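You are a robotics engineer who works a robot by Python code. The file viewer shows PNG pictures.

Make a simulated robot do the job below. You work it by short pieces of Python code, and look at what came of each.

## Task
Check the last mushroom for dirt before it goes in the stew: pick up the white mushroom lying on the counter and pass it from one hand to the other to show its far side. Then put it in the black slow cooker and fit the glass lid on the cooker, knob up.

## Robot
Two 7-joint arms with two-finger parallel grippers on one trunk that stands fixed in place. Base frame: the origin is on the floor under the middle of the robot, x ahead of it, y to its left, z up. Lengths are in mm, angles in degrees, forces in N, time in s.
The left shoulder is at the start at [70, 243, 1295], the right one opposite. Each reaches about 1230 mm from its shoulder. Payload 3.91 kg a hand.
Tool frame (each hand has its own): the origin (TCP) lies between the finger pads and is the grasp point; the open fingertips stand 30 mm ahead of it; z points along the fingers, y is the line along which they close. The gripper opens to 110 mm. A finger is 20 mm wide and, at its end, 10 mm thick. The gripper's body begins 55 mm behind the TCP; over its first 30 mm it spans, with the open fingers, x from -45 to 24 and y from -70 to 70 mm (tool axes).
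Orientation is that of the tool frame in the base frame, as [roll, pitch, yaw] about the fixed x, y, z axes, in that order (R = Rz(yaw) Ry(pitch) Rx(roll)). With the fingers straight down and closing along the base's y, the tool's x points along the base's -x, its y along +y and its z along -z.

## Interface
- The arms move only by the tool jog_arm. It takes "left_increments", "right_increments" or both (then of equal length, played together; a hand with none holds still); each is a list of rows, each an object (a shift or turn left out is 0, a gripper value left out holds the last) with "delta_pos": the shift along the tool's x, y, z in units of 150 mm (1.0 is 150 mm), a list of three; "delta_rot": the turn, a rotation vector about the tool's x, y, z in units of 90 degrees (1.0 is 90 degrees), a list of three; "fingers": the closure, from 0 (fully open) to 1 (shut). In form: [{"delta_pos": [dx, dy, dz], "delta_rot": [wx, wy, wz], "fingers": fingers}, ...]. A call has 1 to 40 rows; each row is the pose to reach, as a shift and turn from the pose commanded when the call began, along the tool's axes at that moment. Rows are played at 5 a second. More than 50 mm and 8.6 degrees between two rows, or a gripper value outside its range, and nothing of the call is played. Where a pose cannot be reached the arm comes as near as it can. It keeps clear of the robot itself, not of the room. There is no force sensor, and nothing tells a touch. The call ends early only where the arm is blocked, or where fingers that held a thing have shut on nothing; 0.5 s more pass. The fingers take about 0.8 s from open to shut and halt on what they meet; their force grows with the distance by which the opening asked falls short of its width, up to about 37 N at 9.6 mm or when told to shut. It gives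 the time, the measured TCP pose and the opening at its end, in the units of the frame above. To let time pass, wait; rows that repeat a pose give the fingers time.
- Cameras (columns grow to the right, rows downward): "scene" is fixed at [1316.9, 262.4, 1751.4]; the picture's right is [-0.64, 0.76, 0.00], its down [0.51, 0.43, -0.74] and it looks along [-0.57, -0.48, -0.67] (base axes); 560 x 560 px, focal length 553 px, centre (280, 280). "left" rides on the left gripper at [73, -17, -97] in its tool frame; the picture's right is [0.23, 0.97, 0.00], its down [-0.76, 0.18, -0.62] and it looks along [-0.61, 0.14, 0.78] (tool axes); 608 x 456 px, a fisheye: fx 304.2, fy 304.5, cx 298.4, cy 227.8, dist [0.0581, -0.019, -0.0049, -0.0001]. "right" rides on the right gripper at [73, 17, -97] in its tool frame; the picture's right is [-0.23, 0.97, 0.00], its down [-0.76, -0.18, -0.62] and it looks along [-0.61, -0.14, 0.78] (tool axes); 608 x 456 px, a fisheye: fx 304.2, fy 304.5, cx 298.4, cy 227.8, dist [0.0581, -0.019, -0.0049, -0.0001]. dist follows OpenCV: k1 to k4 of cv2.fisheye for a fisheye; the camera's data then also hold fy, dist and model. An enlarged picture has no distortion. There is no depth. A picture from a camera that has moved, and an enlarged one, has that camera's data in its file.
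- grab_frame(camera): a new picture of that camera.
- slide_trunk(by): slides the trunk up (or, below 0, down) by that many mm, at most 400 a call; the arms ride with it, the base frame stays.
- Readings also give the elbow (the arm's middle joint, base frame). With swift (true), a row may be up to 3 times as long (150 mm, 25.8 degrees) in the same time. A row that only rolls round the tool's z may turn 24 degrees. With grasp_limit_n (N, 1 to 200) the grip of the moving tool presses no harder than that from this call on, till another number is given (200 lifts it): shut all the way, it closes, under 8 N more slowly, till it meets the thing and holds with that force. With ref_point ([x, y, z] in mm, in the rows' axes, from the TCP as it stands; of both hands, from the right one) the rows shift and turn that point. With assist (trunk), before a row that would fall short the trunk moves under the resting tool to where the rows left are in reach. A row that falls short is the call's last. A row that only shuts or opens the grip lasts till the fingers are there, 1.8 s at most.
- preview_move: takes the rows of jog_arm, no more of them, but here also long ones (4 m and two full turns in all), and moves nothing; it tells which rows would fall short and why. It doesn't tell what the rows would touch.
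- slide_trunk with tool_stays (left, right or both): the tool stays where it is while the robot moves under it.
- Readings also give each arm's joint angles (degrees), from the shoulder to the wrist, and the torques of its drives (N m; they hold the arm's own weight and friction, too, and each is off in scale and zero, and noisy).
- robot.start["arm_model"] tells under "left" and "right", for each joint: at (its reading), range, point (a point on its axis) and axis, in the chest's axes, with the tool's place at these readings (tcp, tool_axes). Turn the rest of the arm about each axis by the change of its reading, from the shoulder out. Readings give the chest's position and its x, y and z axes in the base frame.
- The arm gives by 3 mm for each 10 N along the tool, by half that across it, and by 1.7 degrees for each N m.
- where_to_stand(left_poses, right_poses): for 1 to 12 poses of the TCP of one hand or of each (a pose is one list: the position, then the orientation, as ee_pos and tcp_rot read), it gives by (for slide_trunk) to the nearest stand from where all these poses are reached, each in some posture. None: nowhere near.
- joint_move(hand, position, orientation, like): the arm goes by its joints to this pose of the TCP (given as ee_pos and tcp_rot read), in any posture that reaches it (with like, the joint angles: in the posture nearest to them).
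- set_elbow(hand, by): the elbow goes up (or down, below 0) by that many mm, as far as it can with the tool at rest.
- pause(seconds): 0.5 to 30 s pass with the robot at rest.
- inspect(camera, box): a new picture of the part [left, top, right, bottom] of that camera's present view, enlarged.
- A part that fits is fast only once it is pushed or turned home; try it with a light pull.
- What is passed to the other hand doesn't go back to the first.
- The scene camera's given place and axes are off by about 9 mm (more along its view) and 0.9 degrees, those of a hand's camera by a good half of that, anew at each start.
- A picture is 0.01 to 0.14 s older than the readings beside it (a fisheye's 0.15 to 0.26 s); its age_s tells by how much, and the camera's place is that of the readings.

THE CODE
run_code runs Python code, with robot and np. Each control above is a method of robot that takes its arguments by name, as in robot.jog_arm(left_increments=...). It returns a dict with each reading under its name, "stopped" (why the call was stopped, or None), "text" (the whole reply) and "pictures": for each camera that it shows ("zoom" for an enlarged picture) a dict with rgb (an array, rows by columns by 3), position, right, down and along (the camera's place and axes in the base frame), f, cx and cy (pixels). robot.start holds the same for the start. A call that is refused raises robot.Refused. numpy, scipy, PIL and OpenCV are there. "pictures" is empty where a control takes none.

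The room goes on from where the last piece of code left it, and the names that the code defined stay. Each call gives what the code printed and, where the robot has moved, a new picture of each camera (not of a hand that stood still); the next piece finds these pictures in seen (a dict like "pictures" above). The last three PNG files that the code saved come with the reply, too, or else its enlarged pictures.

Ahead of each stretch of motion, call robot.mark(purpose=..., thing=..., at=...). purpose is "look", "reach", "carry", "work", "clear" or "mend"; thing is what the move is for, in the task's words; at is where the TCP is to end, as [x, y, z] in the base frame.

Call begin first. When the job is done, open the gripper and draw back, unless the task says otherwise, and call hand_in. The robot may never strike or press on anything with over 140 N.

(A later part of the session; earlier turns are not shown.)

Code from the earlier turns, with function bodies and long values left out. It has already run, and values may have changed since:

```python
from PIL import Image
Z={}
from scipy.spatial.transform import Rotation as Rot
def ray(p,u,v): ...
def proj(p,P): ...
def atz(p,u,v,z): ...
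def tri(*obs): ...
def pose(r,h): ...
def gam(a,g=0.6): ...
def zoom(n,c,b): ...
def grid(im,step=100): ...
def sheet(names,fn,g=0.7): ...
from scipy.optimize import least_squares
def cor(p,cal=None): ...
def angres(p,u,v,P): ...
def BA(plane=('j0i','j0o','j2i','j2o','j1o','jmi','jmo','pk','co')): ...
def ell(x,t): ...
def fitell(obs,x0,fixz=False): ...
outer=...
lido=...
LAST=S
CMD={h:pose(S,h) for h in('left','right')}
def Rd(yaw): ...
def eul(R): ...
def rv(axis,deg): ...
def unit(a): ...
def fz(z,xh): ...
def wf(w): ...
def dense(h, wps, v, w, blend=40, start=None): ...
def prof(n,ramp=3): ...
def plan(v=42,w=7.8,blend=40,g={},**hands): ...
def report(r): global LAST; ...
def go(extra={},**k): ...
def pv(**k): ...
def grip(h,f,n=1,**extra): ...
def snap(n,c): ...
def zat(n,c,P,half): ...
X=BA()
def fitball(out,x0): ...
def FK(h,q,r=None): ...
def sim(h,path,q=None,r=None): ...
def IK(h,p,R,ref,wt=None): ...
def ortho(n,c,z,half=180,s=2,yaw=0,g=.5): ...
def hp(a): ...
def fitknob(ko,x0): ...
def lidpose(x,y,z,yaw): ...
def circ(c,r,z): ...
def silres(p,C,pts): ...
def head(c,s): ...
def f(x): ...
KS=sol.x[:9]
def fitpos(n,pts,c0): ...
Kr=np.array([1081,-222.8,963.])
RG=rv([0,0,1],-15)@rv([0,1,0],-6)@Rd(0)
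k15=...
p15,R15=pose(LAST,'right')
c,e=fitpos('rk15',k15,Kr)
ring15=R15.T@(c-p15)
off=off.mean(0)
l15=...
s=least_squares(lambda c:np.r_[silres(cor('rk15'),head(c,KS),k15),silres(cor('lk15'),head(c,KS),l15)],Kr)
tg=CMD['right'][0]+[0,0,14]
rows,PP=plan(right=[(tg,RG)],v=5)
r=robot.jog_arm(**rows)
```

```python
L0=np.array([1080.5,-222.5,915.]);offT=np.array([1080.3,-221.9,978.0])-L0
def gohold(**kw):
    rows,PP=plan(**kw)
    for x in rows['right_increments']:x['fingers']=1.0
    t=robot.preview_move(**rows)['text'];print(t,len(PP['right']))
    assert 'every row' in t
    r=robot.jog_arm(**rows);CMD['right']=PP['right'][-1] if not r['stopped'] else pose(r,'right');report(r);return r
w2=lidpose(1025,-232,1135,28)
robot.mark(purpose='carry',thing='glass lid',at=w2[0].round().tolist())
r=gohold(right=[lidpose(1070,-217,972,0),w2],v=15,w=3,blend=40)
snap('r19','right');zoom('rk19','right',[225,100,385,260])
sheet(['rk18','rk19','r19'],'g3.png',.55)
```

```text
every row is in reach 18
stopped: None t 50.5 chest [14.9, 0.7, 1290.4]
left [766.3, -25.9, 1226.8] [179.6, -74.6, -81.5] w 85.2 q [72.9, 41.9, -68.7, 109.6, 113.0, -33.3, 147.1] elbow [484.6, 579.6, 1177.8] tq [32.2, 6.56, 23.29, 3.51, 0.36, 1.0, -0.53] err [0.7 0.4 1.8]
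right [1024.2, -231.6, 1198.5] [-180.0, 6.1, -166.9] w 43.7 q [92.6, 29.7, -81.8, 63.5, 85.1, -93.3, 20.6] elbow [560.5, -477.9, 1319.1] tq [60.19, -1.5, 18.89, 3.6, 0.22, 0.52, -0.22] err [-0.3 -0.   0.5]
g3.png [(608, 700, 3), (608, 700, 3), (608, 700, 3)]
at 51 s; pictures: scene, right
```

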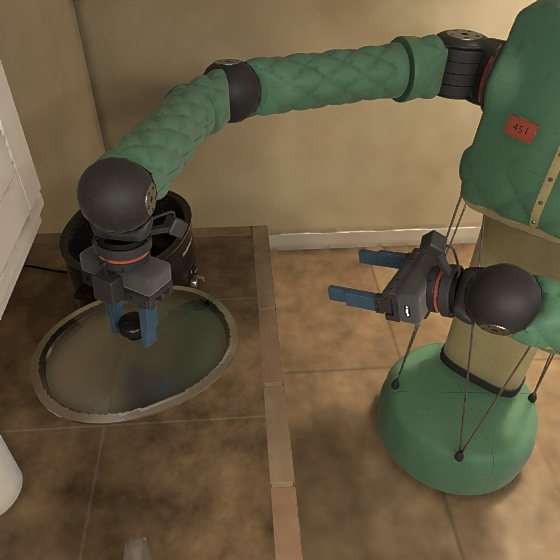

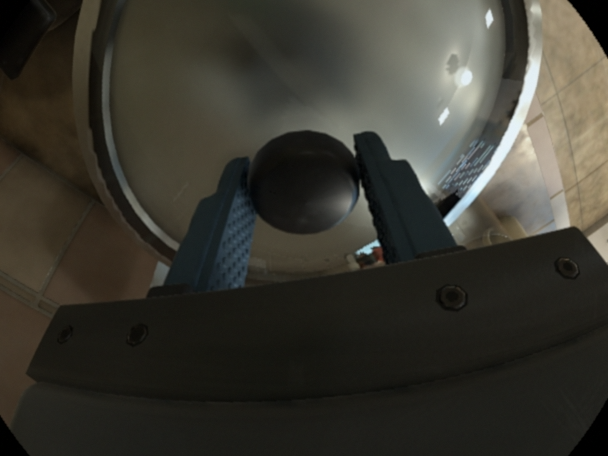

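```python
w3=lidpose(813.3,-538.7,1114,81)
robot.mark(purpose='carry',thing='glass lid',at=w3[0].round().tolist())
r=gohold(right=[w3],v=19,w=3.5)
snap('r20','right');zoom('sc20','scene',[45,150,205,310]);zat('lc20','left',[814,-540,1100],90)
sheet(['sc20','lc20'],'h1.png',.55)
```

```text
every row is in reach 23
stopped: None t 56.2 chest [12.9, -3.1, 1293.9]
left [766.0, -26.5, 1226.9] [179.6, -74.6, -81.6] w 85.2 q [72.4, 42.0, -68.7, 109.3, 113.5, -33.2, 146.2] elbow [481.7, 581.2, 1177.2] tq [32.24, 7.62, 23.05, 3.98, 0.29, 0.87, -0.49] err [ 0.4 -0.2  1.9]
right [810.8, -537.8, 1177.2] [-180.0, 6.2, -114.4] w 43.7 q [87.7, 65.8, -78.3, 90.3, 92.8, -94.5, -40.8] elbow [325.4, -720.6, 1292.0] tq [38.49, 0.91, 21.85, 3.54, 0.22, 0.53, -0.25] err [-1.9  1.   0.2]
h1.png [(608, 600, 3), (608, 700, 3)]
at 56 s; pictures: scene, right, h1.png
```

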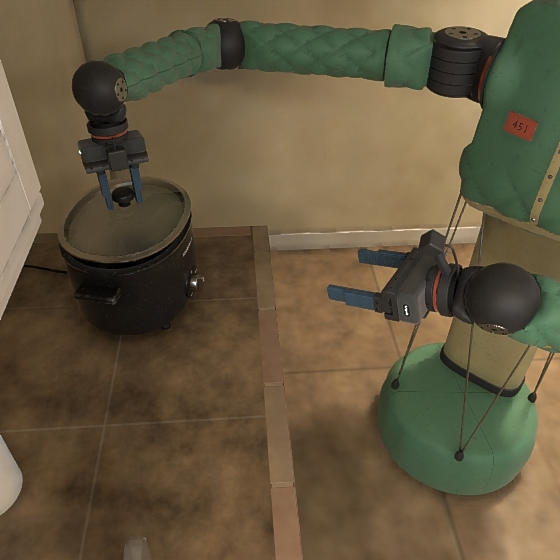

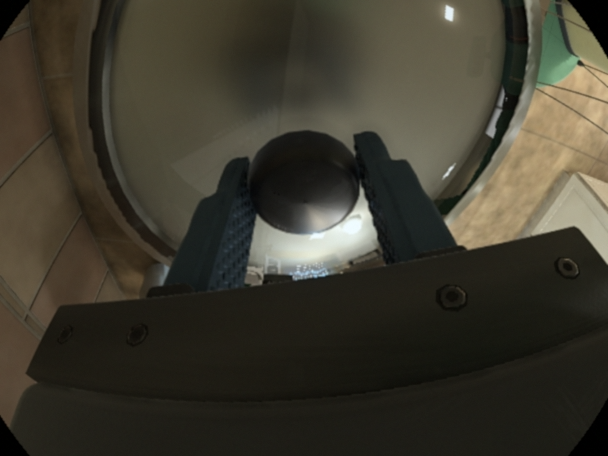

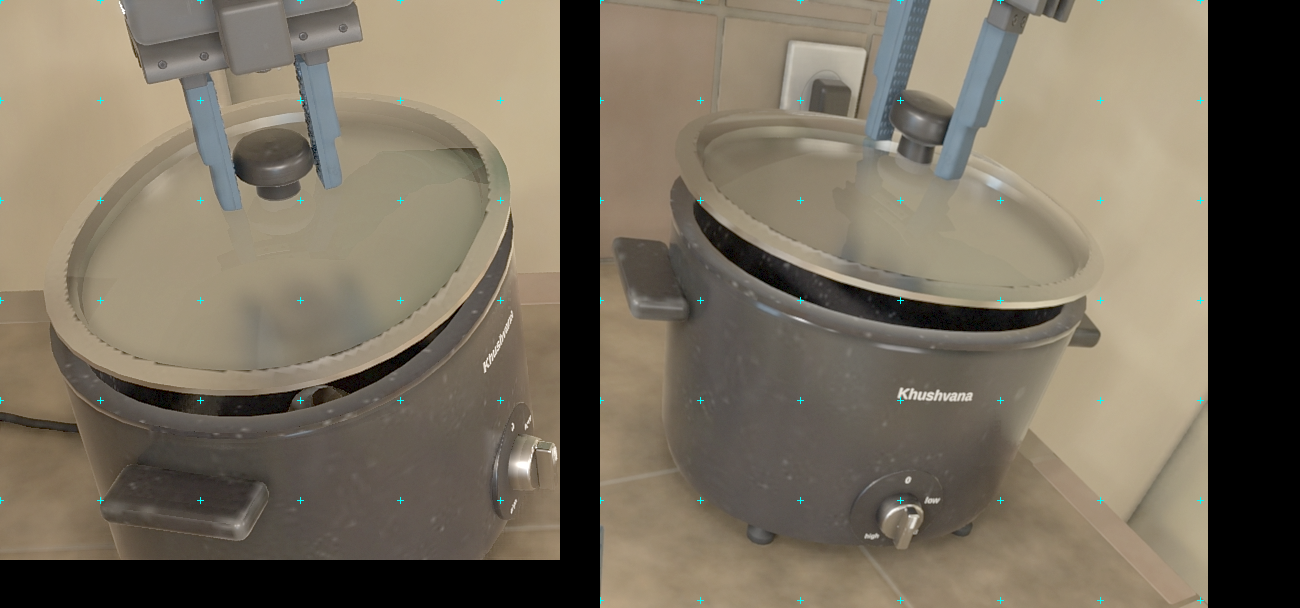

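```python
# take the left picture's pointing error out by the cooker's lettering
def shifted(n,obs):
    o=np.mean([np.array(uv)-proj(cor(n),X[k])[0] for k,uv in obs.items()],0);q=dict(Z[n]);q['cx']+=o[0];q['cy']+=o[1];Z[n+'s']=q;print(n,o)
shifted('lc20',{'zero':(308,480),'low':(333,500),'a':(367,396),'K':(303,394)})
shifted('lc13',{'zero':(308,480),'low':(333,500),'a':(367,396),'K':(303,394)})
print('knob',tri((cor('sc20'),273,157),(cor('lc20s'),323,117)),'neck base',tri((cor('sc20'),279,189),(cor('lc20s'),315,156)))
top=np.hstack([grid(ortho(n,[813.3,-538.7],1094,165,2,30,.55),55) for n in('c2','lc13s')])
bot=np.hstack([grid(ortho(n,[813.3,-538.7],1123,165,2,30,.8),55) for n in('sc20','lc20s')])
Image.fromarray(np.vstack([top,bot])).save('o5.png')
```

```text
lc20 [-4.8  4.2]
lc13 [-3.7  6.3]
knob (array([ 812. , -536. , 1166.6]), [0.8946335297874998, 0.8946335297875772]) neck base (array([ 811.2, -537.4, 1145.7]), [0.28917939796128006, 0.28917939796126607])
at 56 s; pictures: o5.png
```

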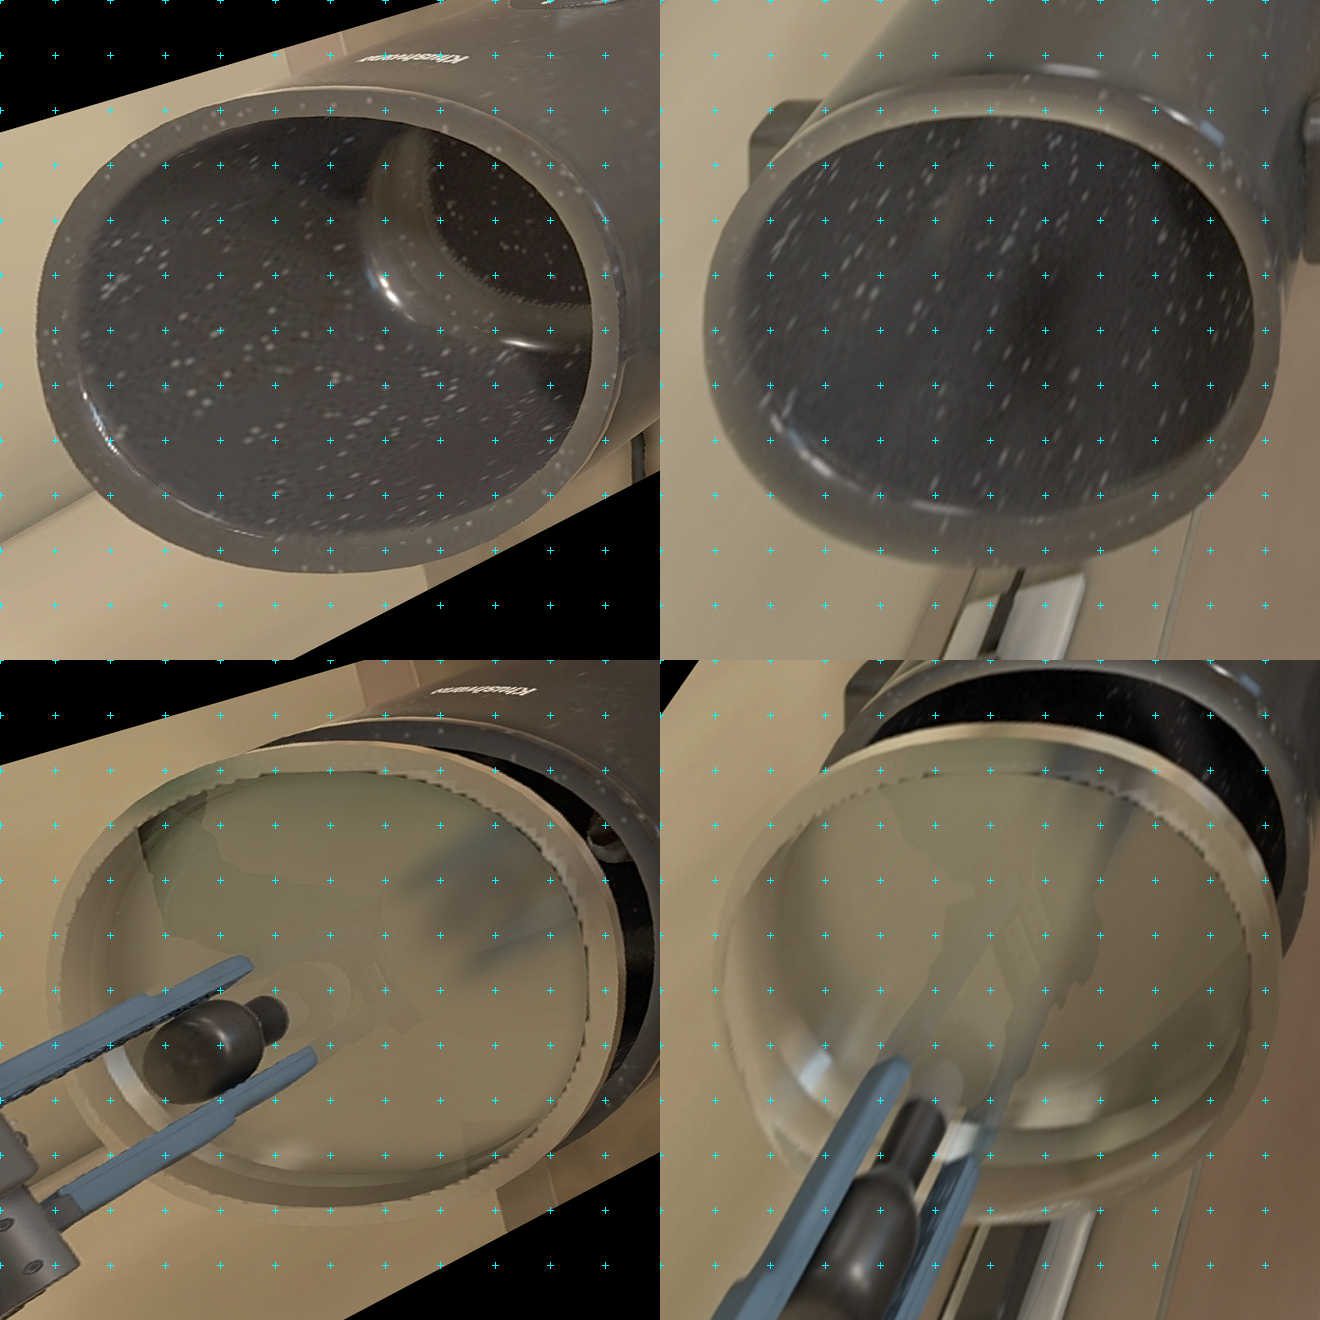

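View /workdir/runs/start0/o5.png

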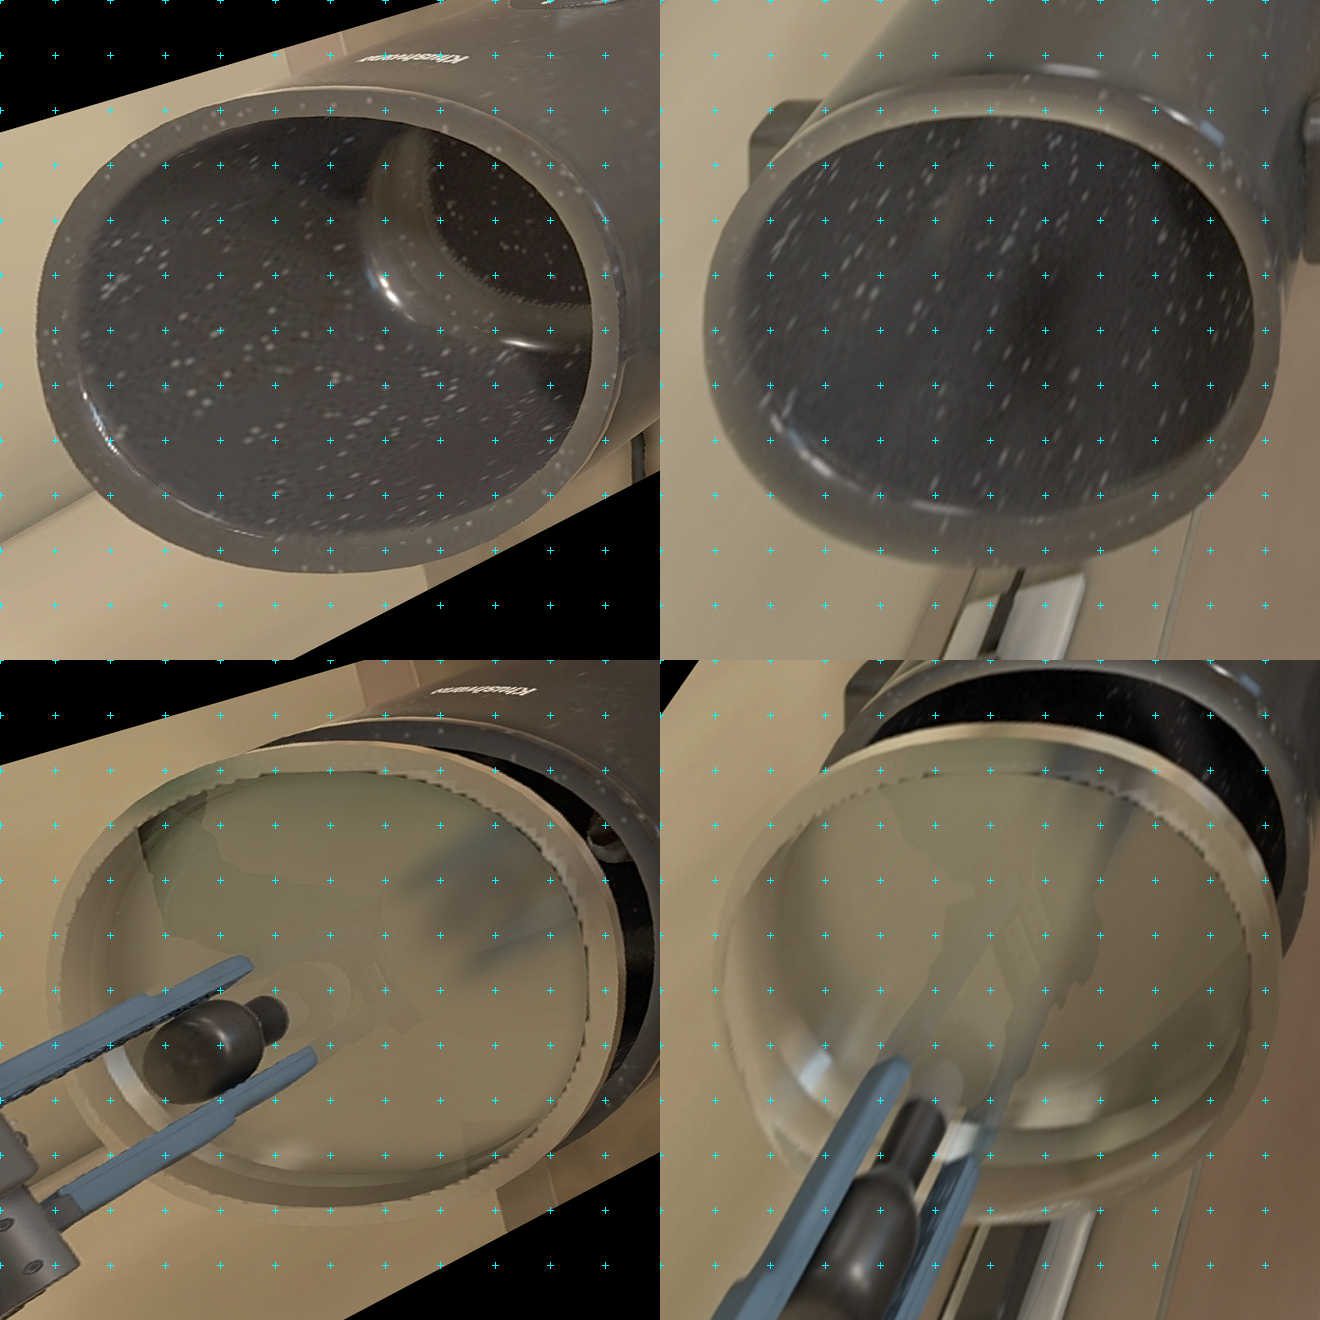

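```python
def fitse(obs,x0,tilt=False,fixz=False):
    def f(x):
        R=rv([0,0,1],x[5])@Rot.from_rotvec(np.radians([x[7],x[8],0])).as_matrix();r=[]
        for n,pts in obs.items():
            p=cor(n)
            for u,v in pts:
                o,d=ray(p,u,v);o=R.T@(o-x[:3]);d=R.T@d;a,b,_=o-d*o[2]/d[2]
                r.append(np.hypot(a,b)*(1-(abs(a/x[3])**x[6]+abs(b/x[4])**x[6])**(-1/x[6])))
        return np.r_[r,x[7:9]*(0.3 if tilt else 100),(x[2]-x0[2])*(100 if fixz else 0)]
    s=least_squares(f,np.r_[x0,2.3,0,0]);print(np.round(s.x,2).tolist(),'rms',s.fun.std().round(2));return s.x
fitse({'c2':outer['c2']},[813,-539,1094,145,121,30],fixz=True)
fitse({'l':lido['l']},[1087,-224,924,145,121,-51],fixz=True)
lo={'sc20':[(44,297),(52,258),(78,216),(125,169),(180,131),(260,100),(350,92),(410,98),(465,118),(500,150),(511,188),(502,235),(470,288),(420,333),(360,365),(290,384),(220,390),(150,381),(90,357),(56,326)],
'lc20s':[(75,150),(85,125),(120,111),(180,110),(240,118),(390,166),(450,200),(490,237),(504,268),(490,290),(440,302),(370,300),(300,288),(230,265),(160,232),(100,192)]}
fitse({'sc20':lo['sc20']},[813,-539,1122,145,121,30],fixz=True)
fitse(lo,[813,-539,1122,145,121,30],tilt=True);
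```

```text
[812.78, -540.23, 1094.0, 145.84, 120.94, 31.83, 2.21, -0.0, 0.0] rms 0.67
[1087.79, -224.63, 924.0, 145.3, 120.72, -50.89, 2.1, 0.0, 0.0] rms 0.67
[810.76, -535.68, 1122.0, 143.16, 118.42, 28.25, 2.21, -0.0, 0.0] rms 0.82
[810.08, -537.0, 1121.32, 148.36, 120.11, 32.61, 2.12, 0.08, -1.77] rms 1.65
at 56 s; pictures: none, as the robot has not moved
```

```python
from scipy.ndimage import map_coordinates, gaussian_filter1d
def edges(n,x,ex=2.2,w=4,rng=(0,360),thr=3):
    p=cor(n);im=Z[n]['rgb'].astype(float);pts=[];R=rv([0,0,1],x[5])
    for a in np.radians(np.arange(*rng,3)):
        c,s=np.cos(a),np.sin(a);r0=(abs(c/x[3])**ex+abs(s/x[4])**ex)**(-1/ex)
        rr=r0+np.arange(-w,w,.1);uv=proj(p,np.array(x[:3])+np.outer(rr,R@[c,s,0]))
        v=np.stack([map_coordinates(im[...,k],[uv[:,1]-.5,uv[:,0]-.5],order=1) for k in range(3)],1)
        g=np.linalg.norm(gaussian_filter1d(v,5,axis=0,order=1),axis=1)*10;i=g.argmax()
        if g[i]>thr and 3<i<len(g)-4:pts.append(tuple(uv[i]))
    return pts
for n,x,rng in [('c2',[813.3,-538.7,1094,146,121,30],(105,335)),('sl14',[1080.3,-222.4,925,145,121,-51],(-50,240)),('sc20',[813,-536,1121.5,144,120,30],(0,360))]:
    pts=edges(n,x,rng=rng,w=3);print(n,len(pts));fitse({n:pts},x,fixz=True)
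```

```text
c2 77
[812.77, -539.53, 1094.0, 146.5, 121.07, 30.37, 2.19, 0.0, -0.0] rms 0.24
sl14 97
[1080.68, -222.53, 925.0, 145.02, 119.96, -49.2, 2.19, -0.0, -0.0] rms 0.14
sc20 115
[812.72, -535.85, 1121.5, 145.25, 121.45, 33.29, 2.16, -0.0, 0.0] rms 0.72
at 56 s; pictures: none, as the robot has not moved
```

```python
p0,R0=CMD['right'];R1=rv([0,0,1],-1.3)@R0
a=p0+[0.7,-2.3,-11];b=p0+[0.7,-2.3,-28.5]
robot.mark(purpose='carry',thing='glass lid',at=b.round().tolist())
r=gohold(right=[(a,R1),(b,R1)],v=6,w=2,blend=5)
snap('r21','right');zoom('sc21','scene',[45,150,205,310]);zat('lc21','left',[814,-540,1100],90)
sheet(['sc21','lc21'],'h2.png',.55)
```

```text
every row is in reach 8
stopped: None t 58.0 chest [12.0, -2.5, 1294.9]
left [765.9, -28.5, 1226.1] [179.7, -74.6, -81.7] w 85.2 q [72.4, 41.9, -68.8, 109.2, 113.5, -33.3, 146.2] elbow [481.7, 581.2, 1177.2] tq [31.67, 5.73, 24.01, 4.21, 0.46, 0.72, -0.59] err [ 0.3 -2.2  1.1]
right [810.9, -539.2, 1152.0] [179.6, 6.1, -115.2] w 43.7 q [85.8, 65.8, -78.4, 90.0, 92.2, -93.1, -40.6] elbow [323.8, -722.8, 1282.1] tq [32.45, 1.67, 16.62, 2.94, 0.42, -0.08, -0.33] err [-2.5  1.9  3.5]
h2.png [(608, 600, 3), (608, 700, 3)]
at 58 s; pictures: scene, right, h2.png
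```

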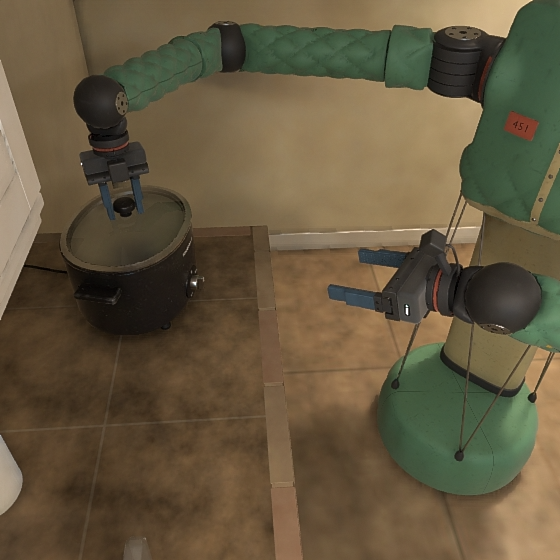

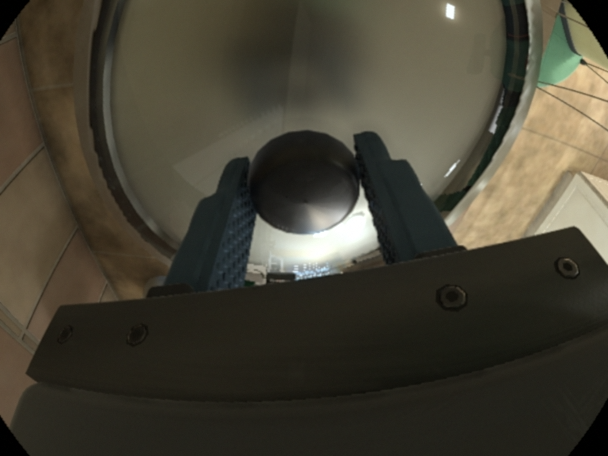

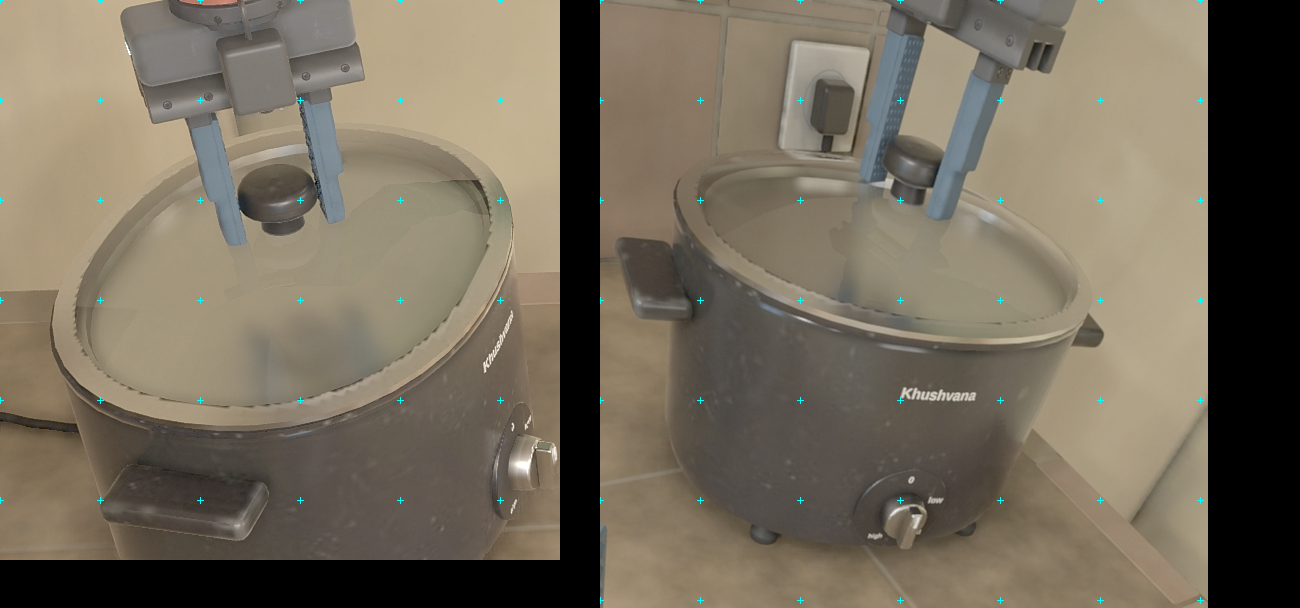

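```python
cc=np.array([813,-539.3,1095]);e1=rv([0,0,1],30)[:,0];e2=rv([0,0,1],30)[:,1]
zat('q1','left',cc+e1*125,30);zat('q2','left',cc-e1*100+e2*70,30);zat('q3','scene',cc+e1*125-e2*50,32);zat('q4','scene',cc+e2*105,38)
sheet(['q1','q2'],'h3.png',.55);sheet(['q3','q4'],'h4.png',.55)
```

```text
h3.png [(608, 700, 3), (608, 700, 3)]
h4.png [(560, 600, 3), (560, 600, 3)]
at 58 s; pictures: h3.png, h4.png
```

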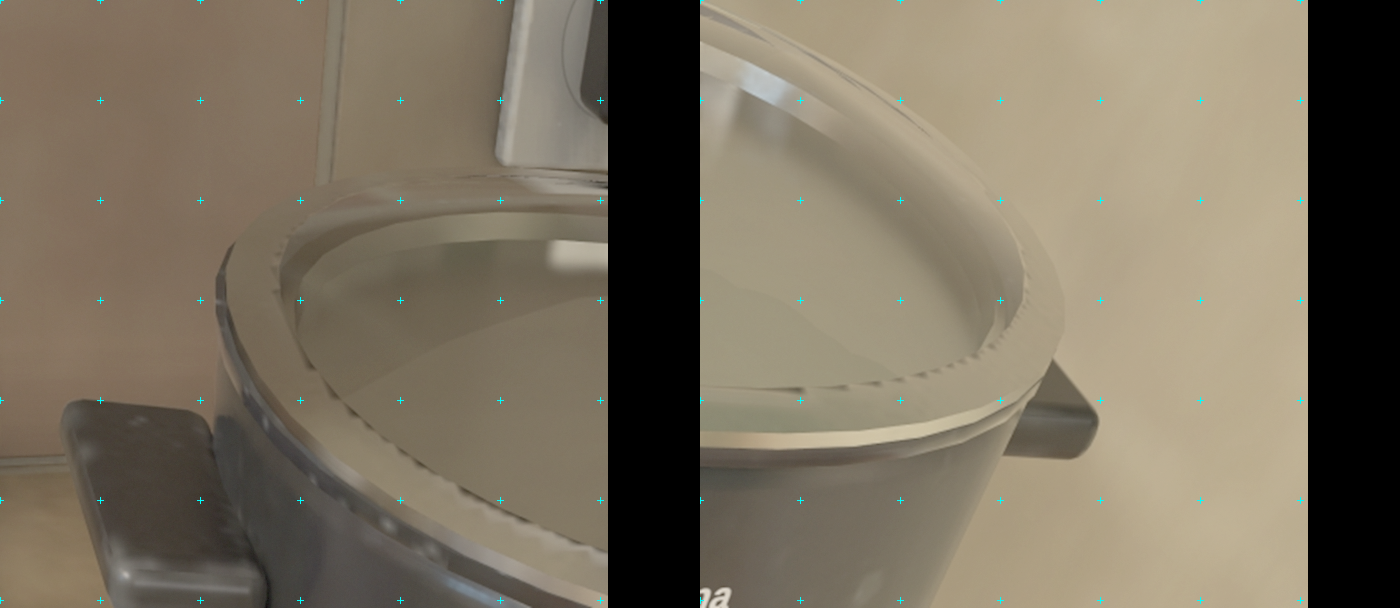

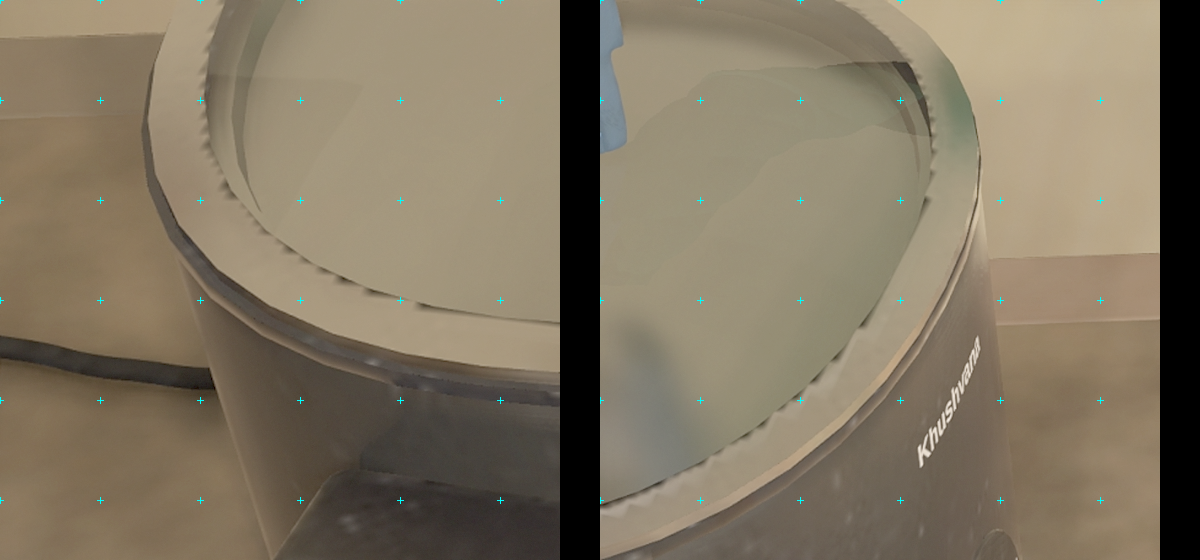

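```python
p0,R0=CMD['right']
end=p0+[-110,20,140]
robot.mark(purpose='clear',thing='glass lid',at=end.round().tolist())
rows,PP=plan(right=[(p0+[0,0,70],R0),(end,R0)],v=35)
rows['right_increments']=[{'fingers':wf(85)}]+rows['right_increments']
for x in rows['right_increments'][3:]:x['fingers']=0.0
t=robot.preview_move(**rows)['text'];print(t)
assert 'every row' in t
r=robot.jog_arm(**rows);CMD['right']=PP['right'][-1];report(r)
snap('r22','right');zoom('sc22','scene',[45,150,205,310]);zat('lc22','left',[814,-540,1100],90)
sheet(['sc22','lc22'],'h5.png',.6)
```

```text
every row is in reach
stopped: None t 61.1 chest [12.4, -2.4, 1291.8]
left [766.9, -28.7, 1225.6] [179.6, -74.6, -81.5] w 85.2 q [72.6, 41.8, -68.7, 109.1, 113.6, -33.4, 146.3] elbow [480.4, 579.0, 1179.1] tq [32.0, 8.16, 23.79, 3.47, 0.31, 1.08, -0.64] err [ 1.3 -2.4  0.6]
right [702.0, -520.1, 1288.6] [-180.0, 6.1, -115.4] w 109.7 q [94.9, 73.2, -74.7, 103.6, 99.3, -103.4, -32.2] elbow [256.8, -752.1, 1318.3] tq [28.92, -4.79, 19.05, 2.2, 0.2, 0.4, -0.25] err [-1.4  1.   0.1]
h5.png [(608, 600, 3), (608, 700, 3)]
at 61 s; pictures: scene, right, h5.png
```

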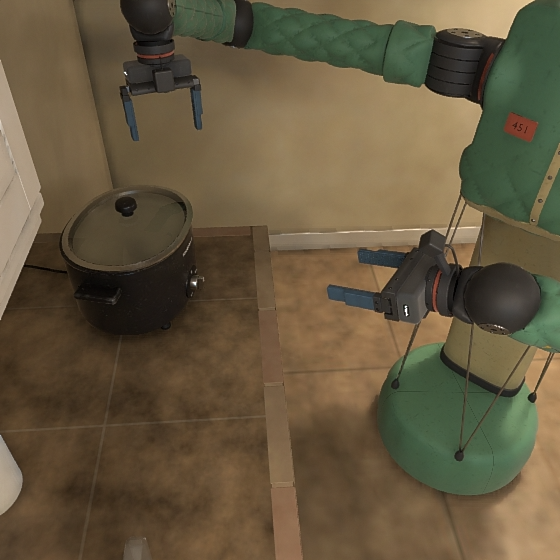

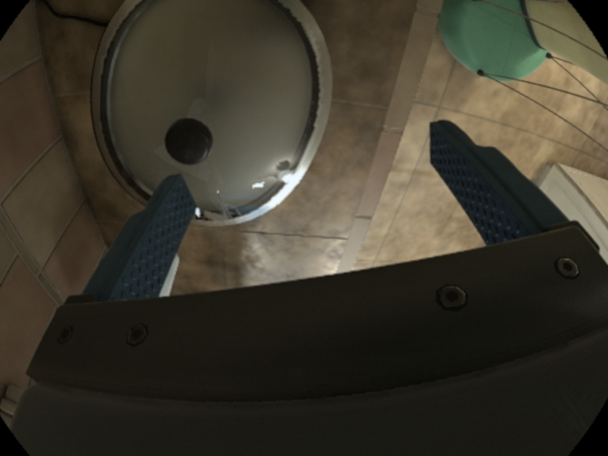

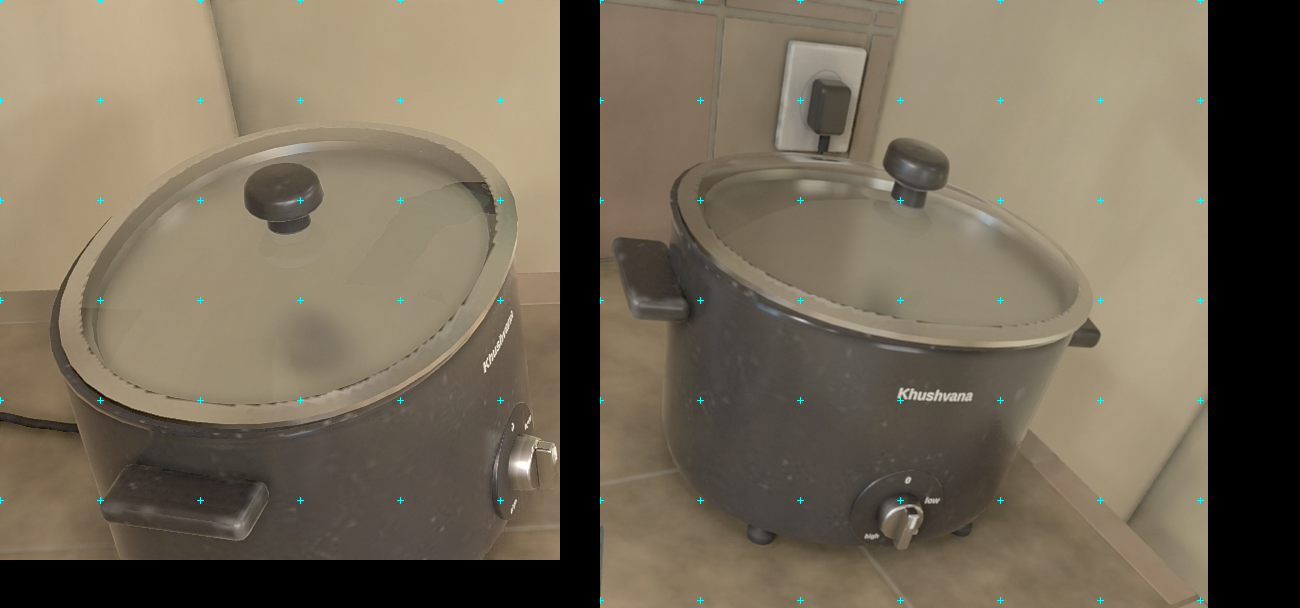

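```python
zat('q1b','left',cc+e1*125,30);zat('q2b','left',cc-e1*100+e2*70,30);zat('q3b','scene',cc+e1*125-e2*50,32);zat('q4b','scene',cc+e2*105,38)
sheet(['q1b','q2b'],'h6.png',.55);sheet(['q3b','q4b'],'h7.png',.55)
shifted('lc22',{'zero':(308,480),'low':(333,500),'a':(367,396),'K':(303,394)})
shifted('lc21',{'zero':(311.5,480),'low':(336.5,500),'a':(370.5,396),'K':(306.5,394)})
print('held',tri((cor('sc21'),277.5,192.5),(cor('lc21s'),316,162)),'now',tri((cor('sc22'),283.5,192),(cor('lc22s'),316.5,164.5)))
```

```text
h6.png [(608, 700, 3), (608, 700, 3)]
h7.png [(560, 600, 3), (560, 600, 3)]
lc22 [-5.4  6.8]
lc21 [-3.1  6.3]
held (array([ 811.6, -539.3, 1142. ]), [0.9829357954576293, 0.9829357954574012]) now (array([ 808.6, -538.1, 1141.3]), [0.9820780548465594, 0.9820780548467913])
at 61 s; pictures: h6.png, h7.png
```

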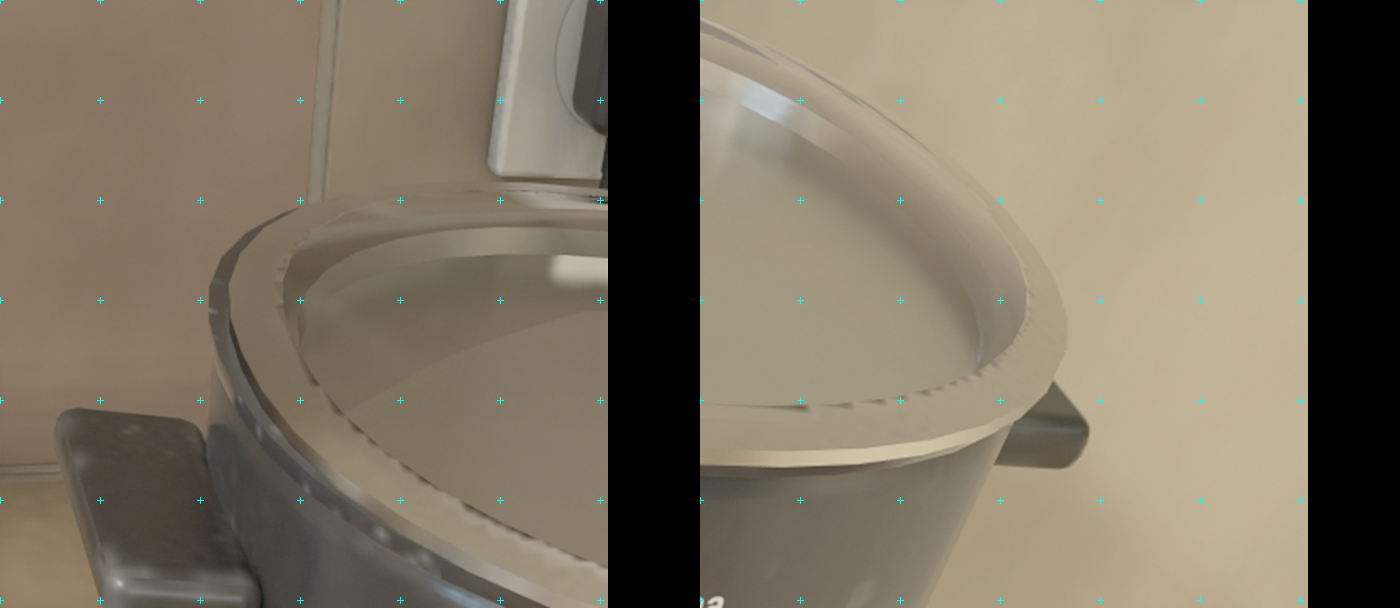

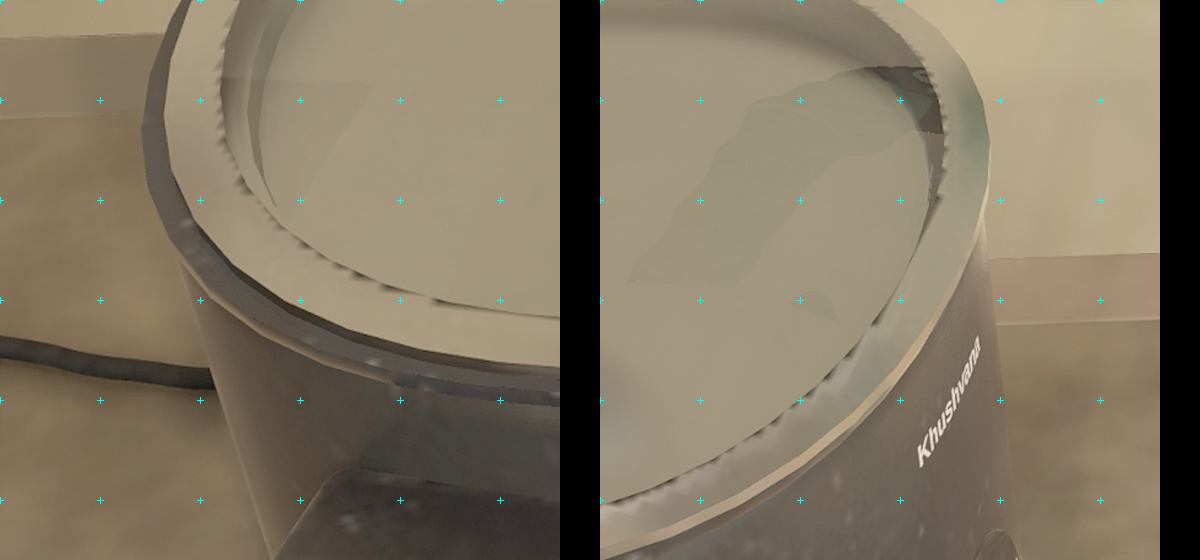

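Request:
hand_in()

```text
Handed in.
```

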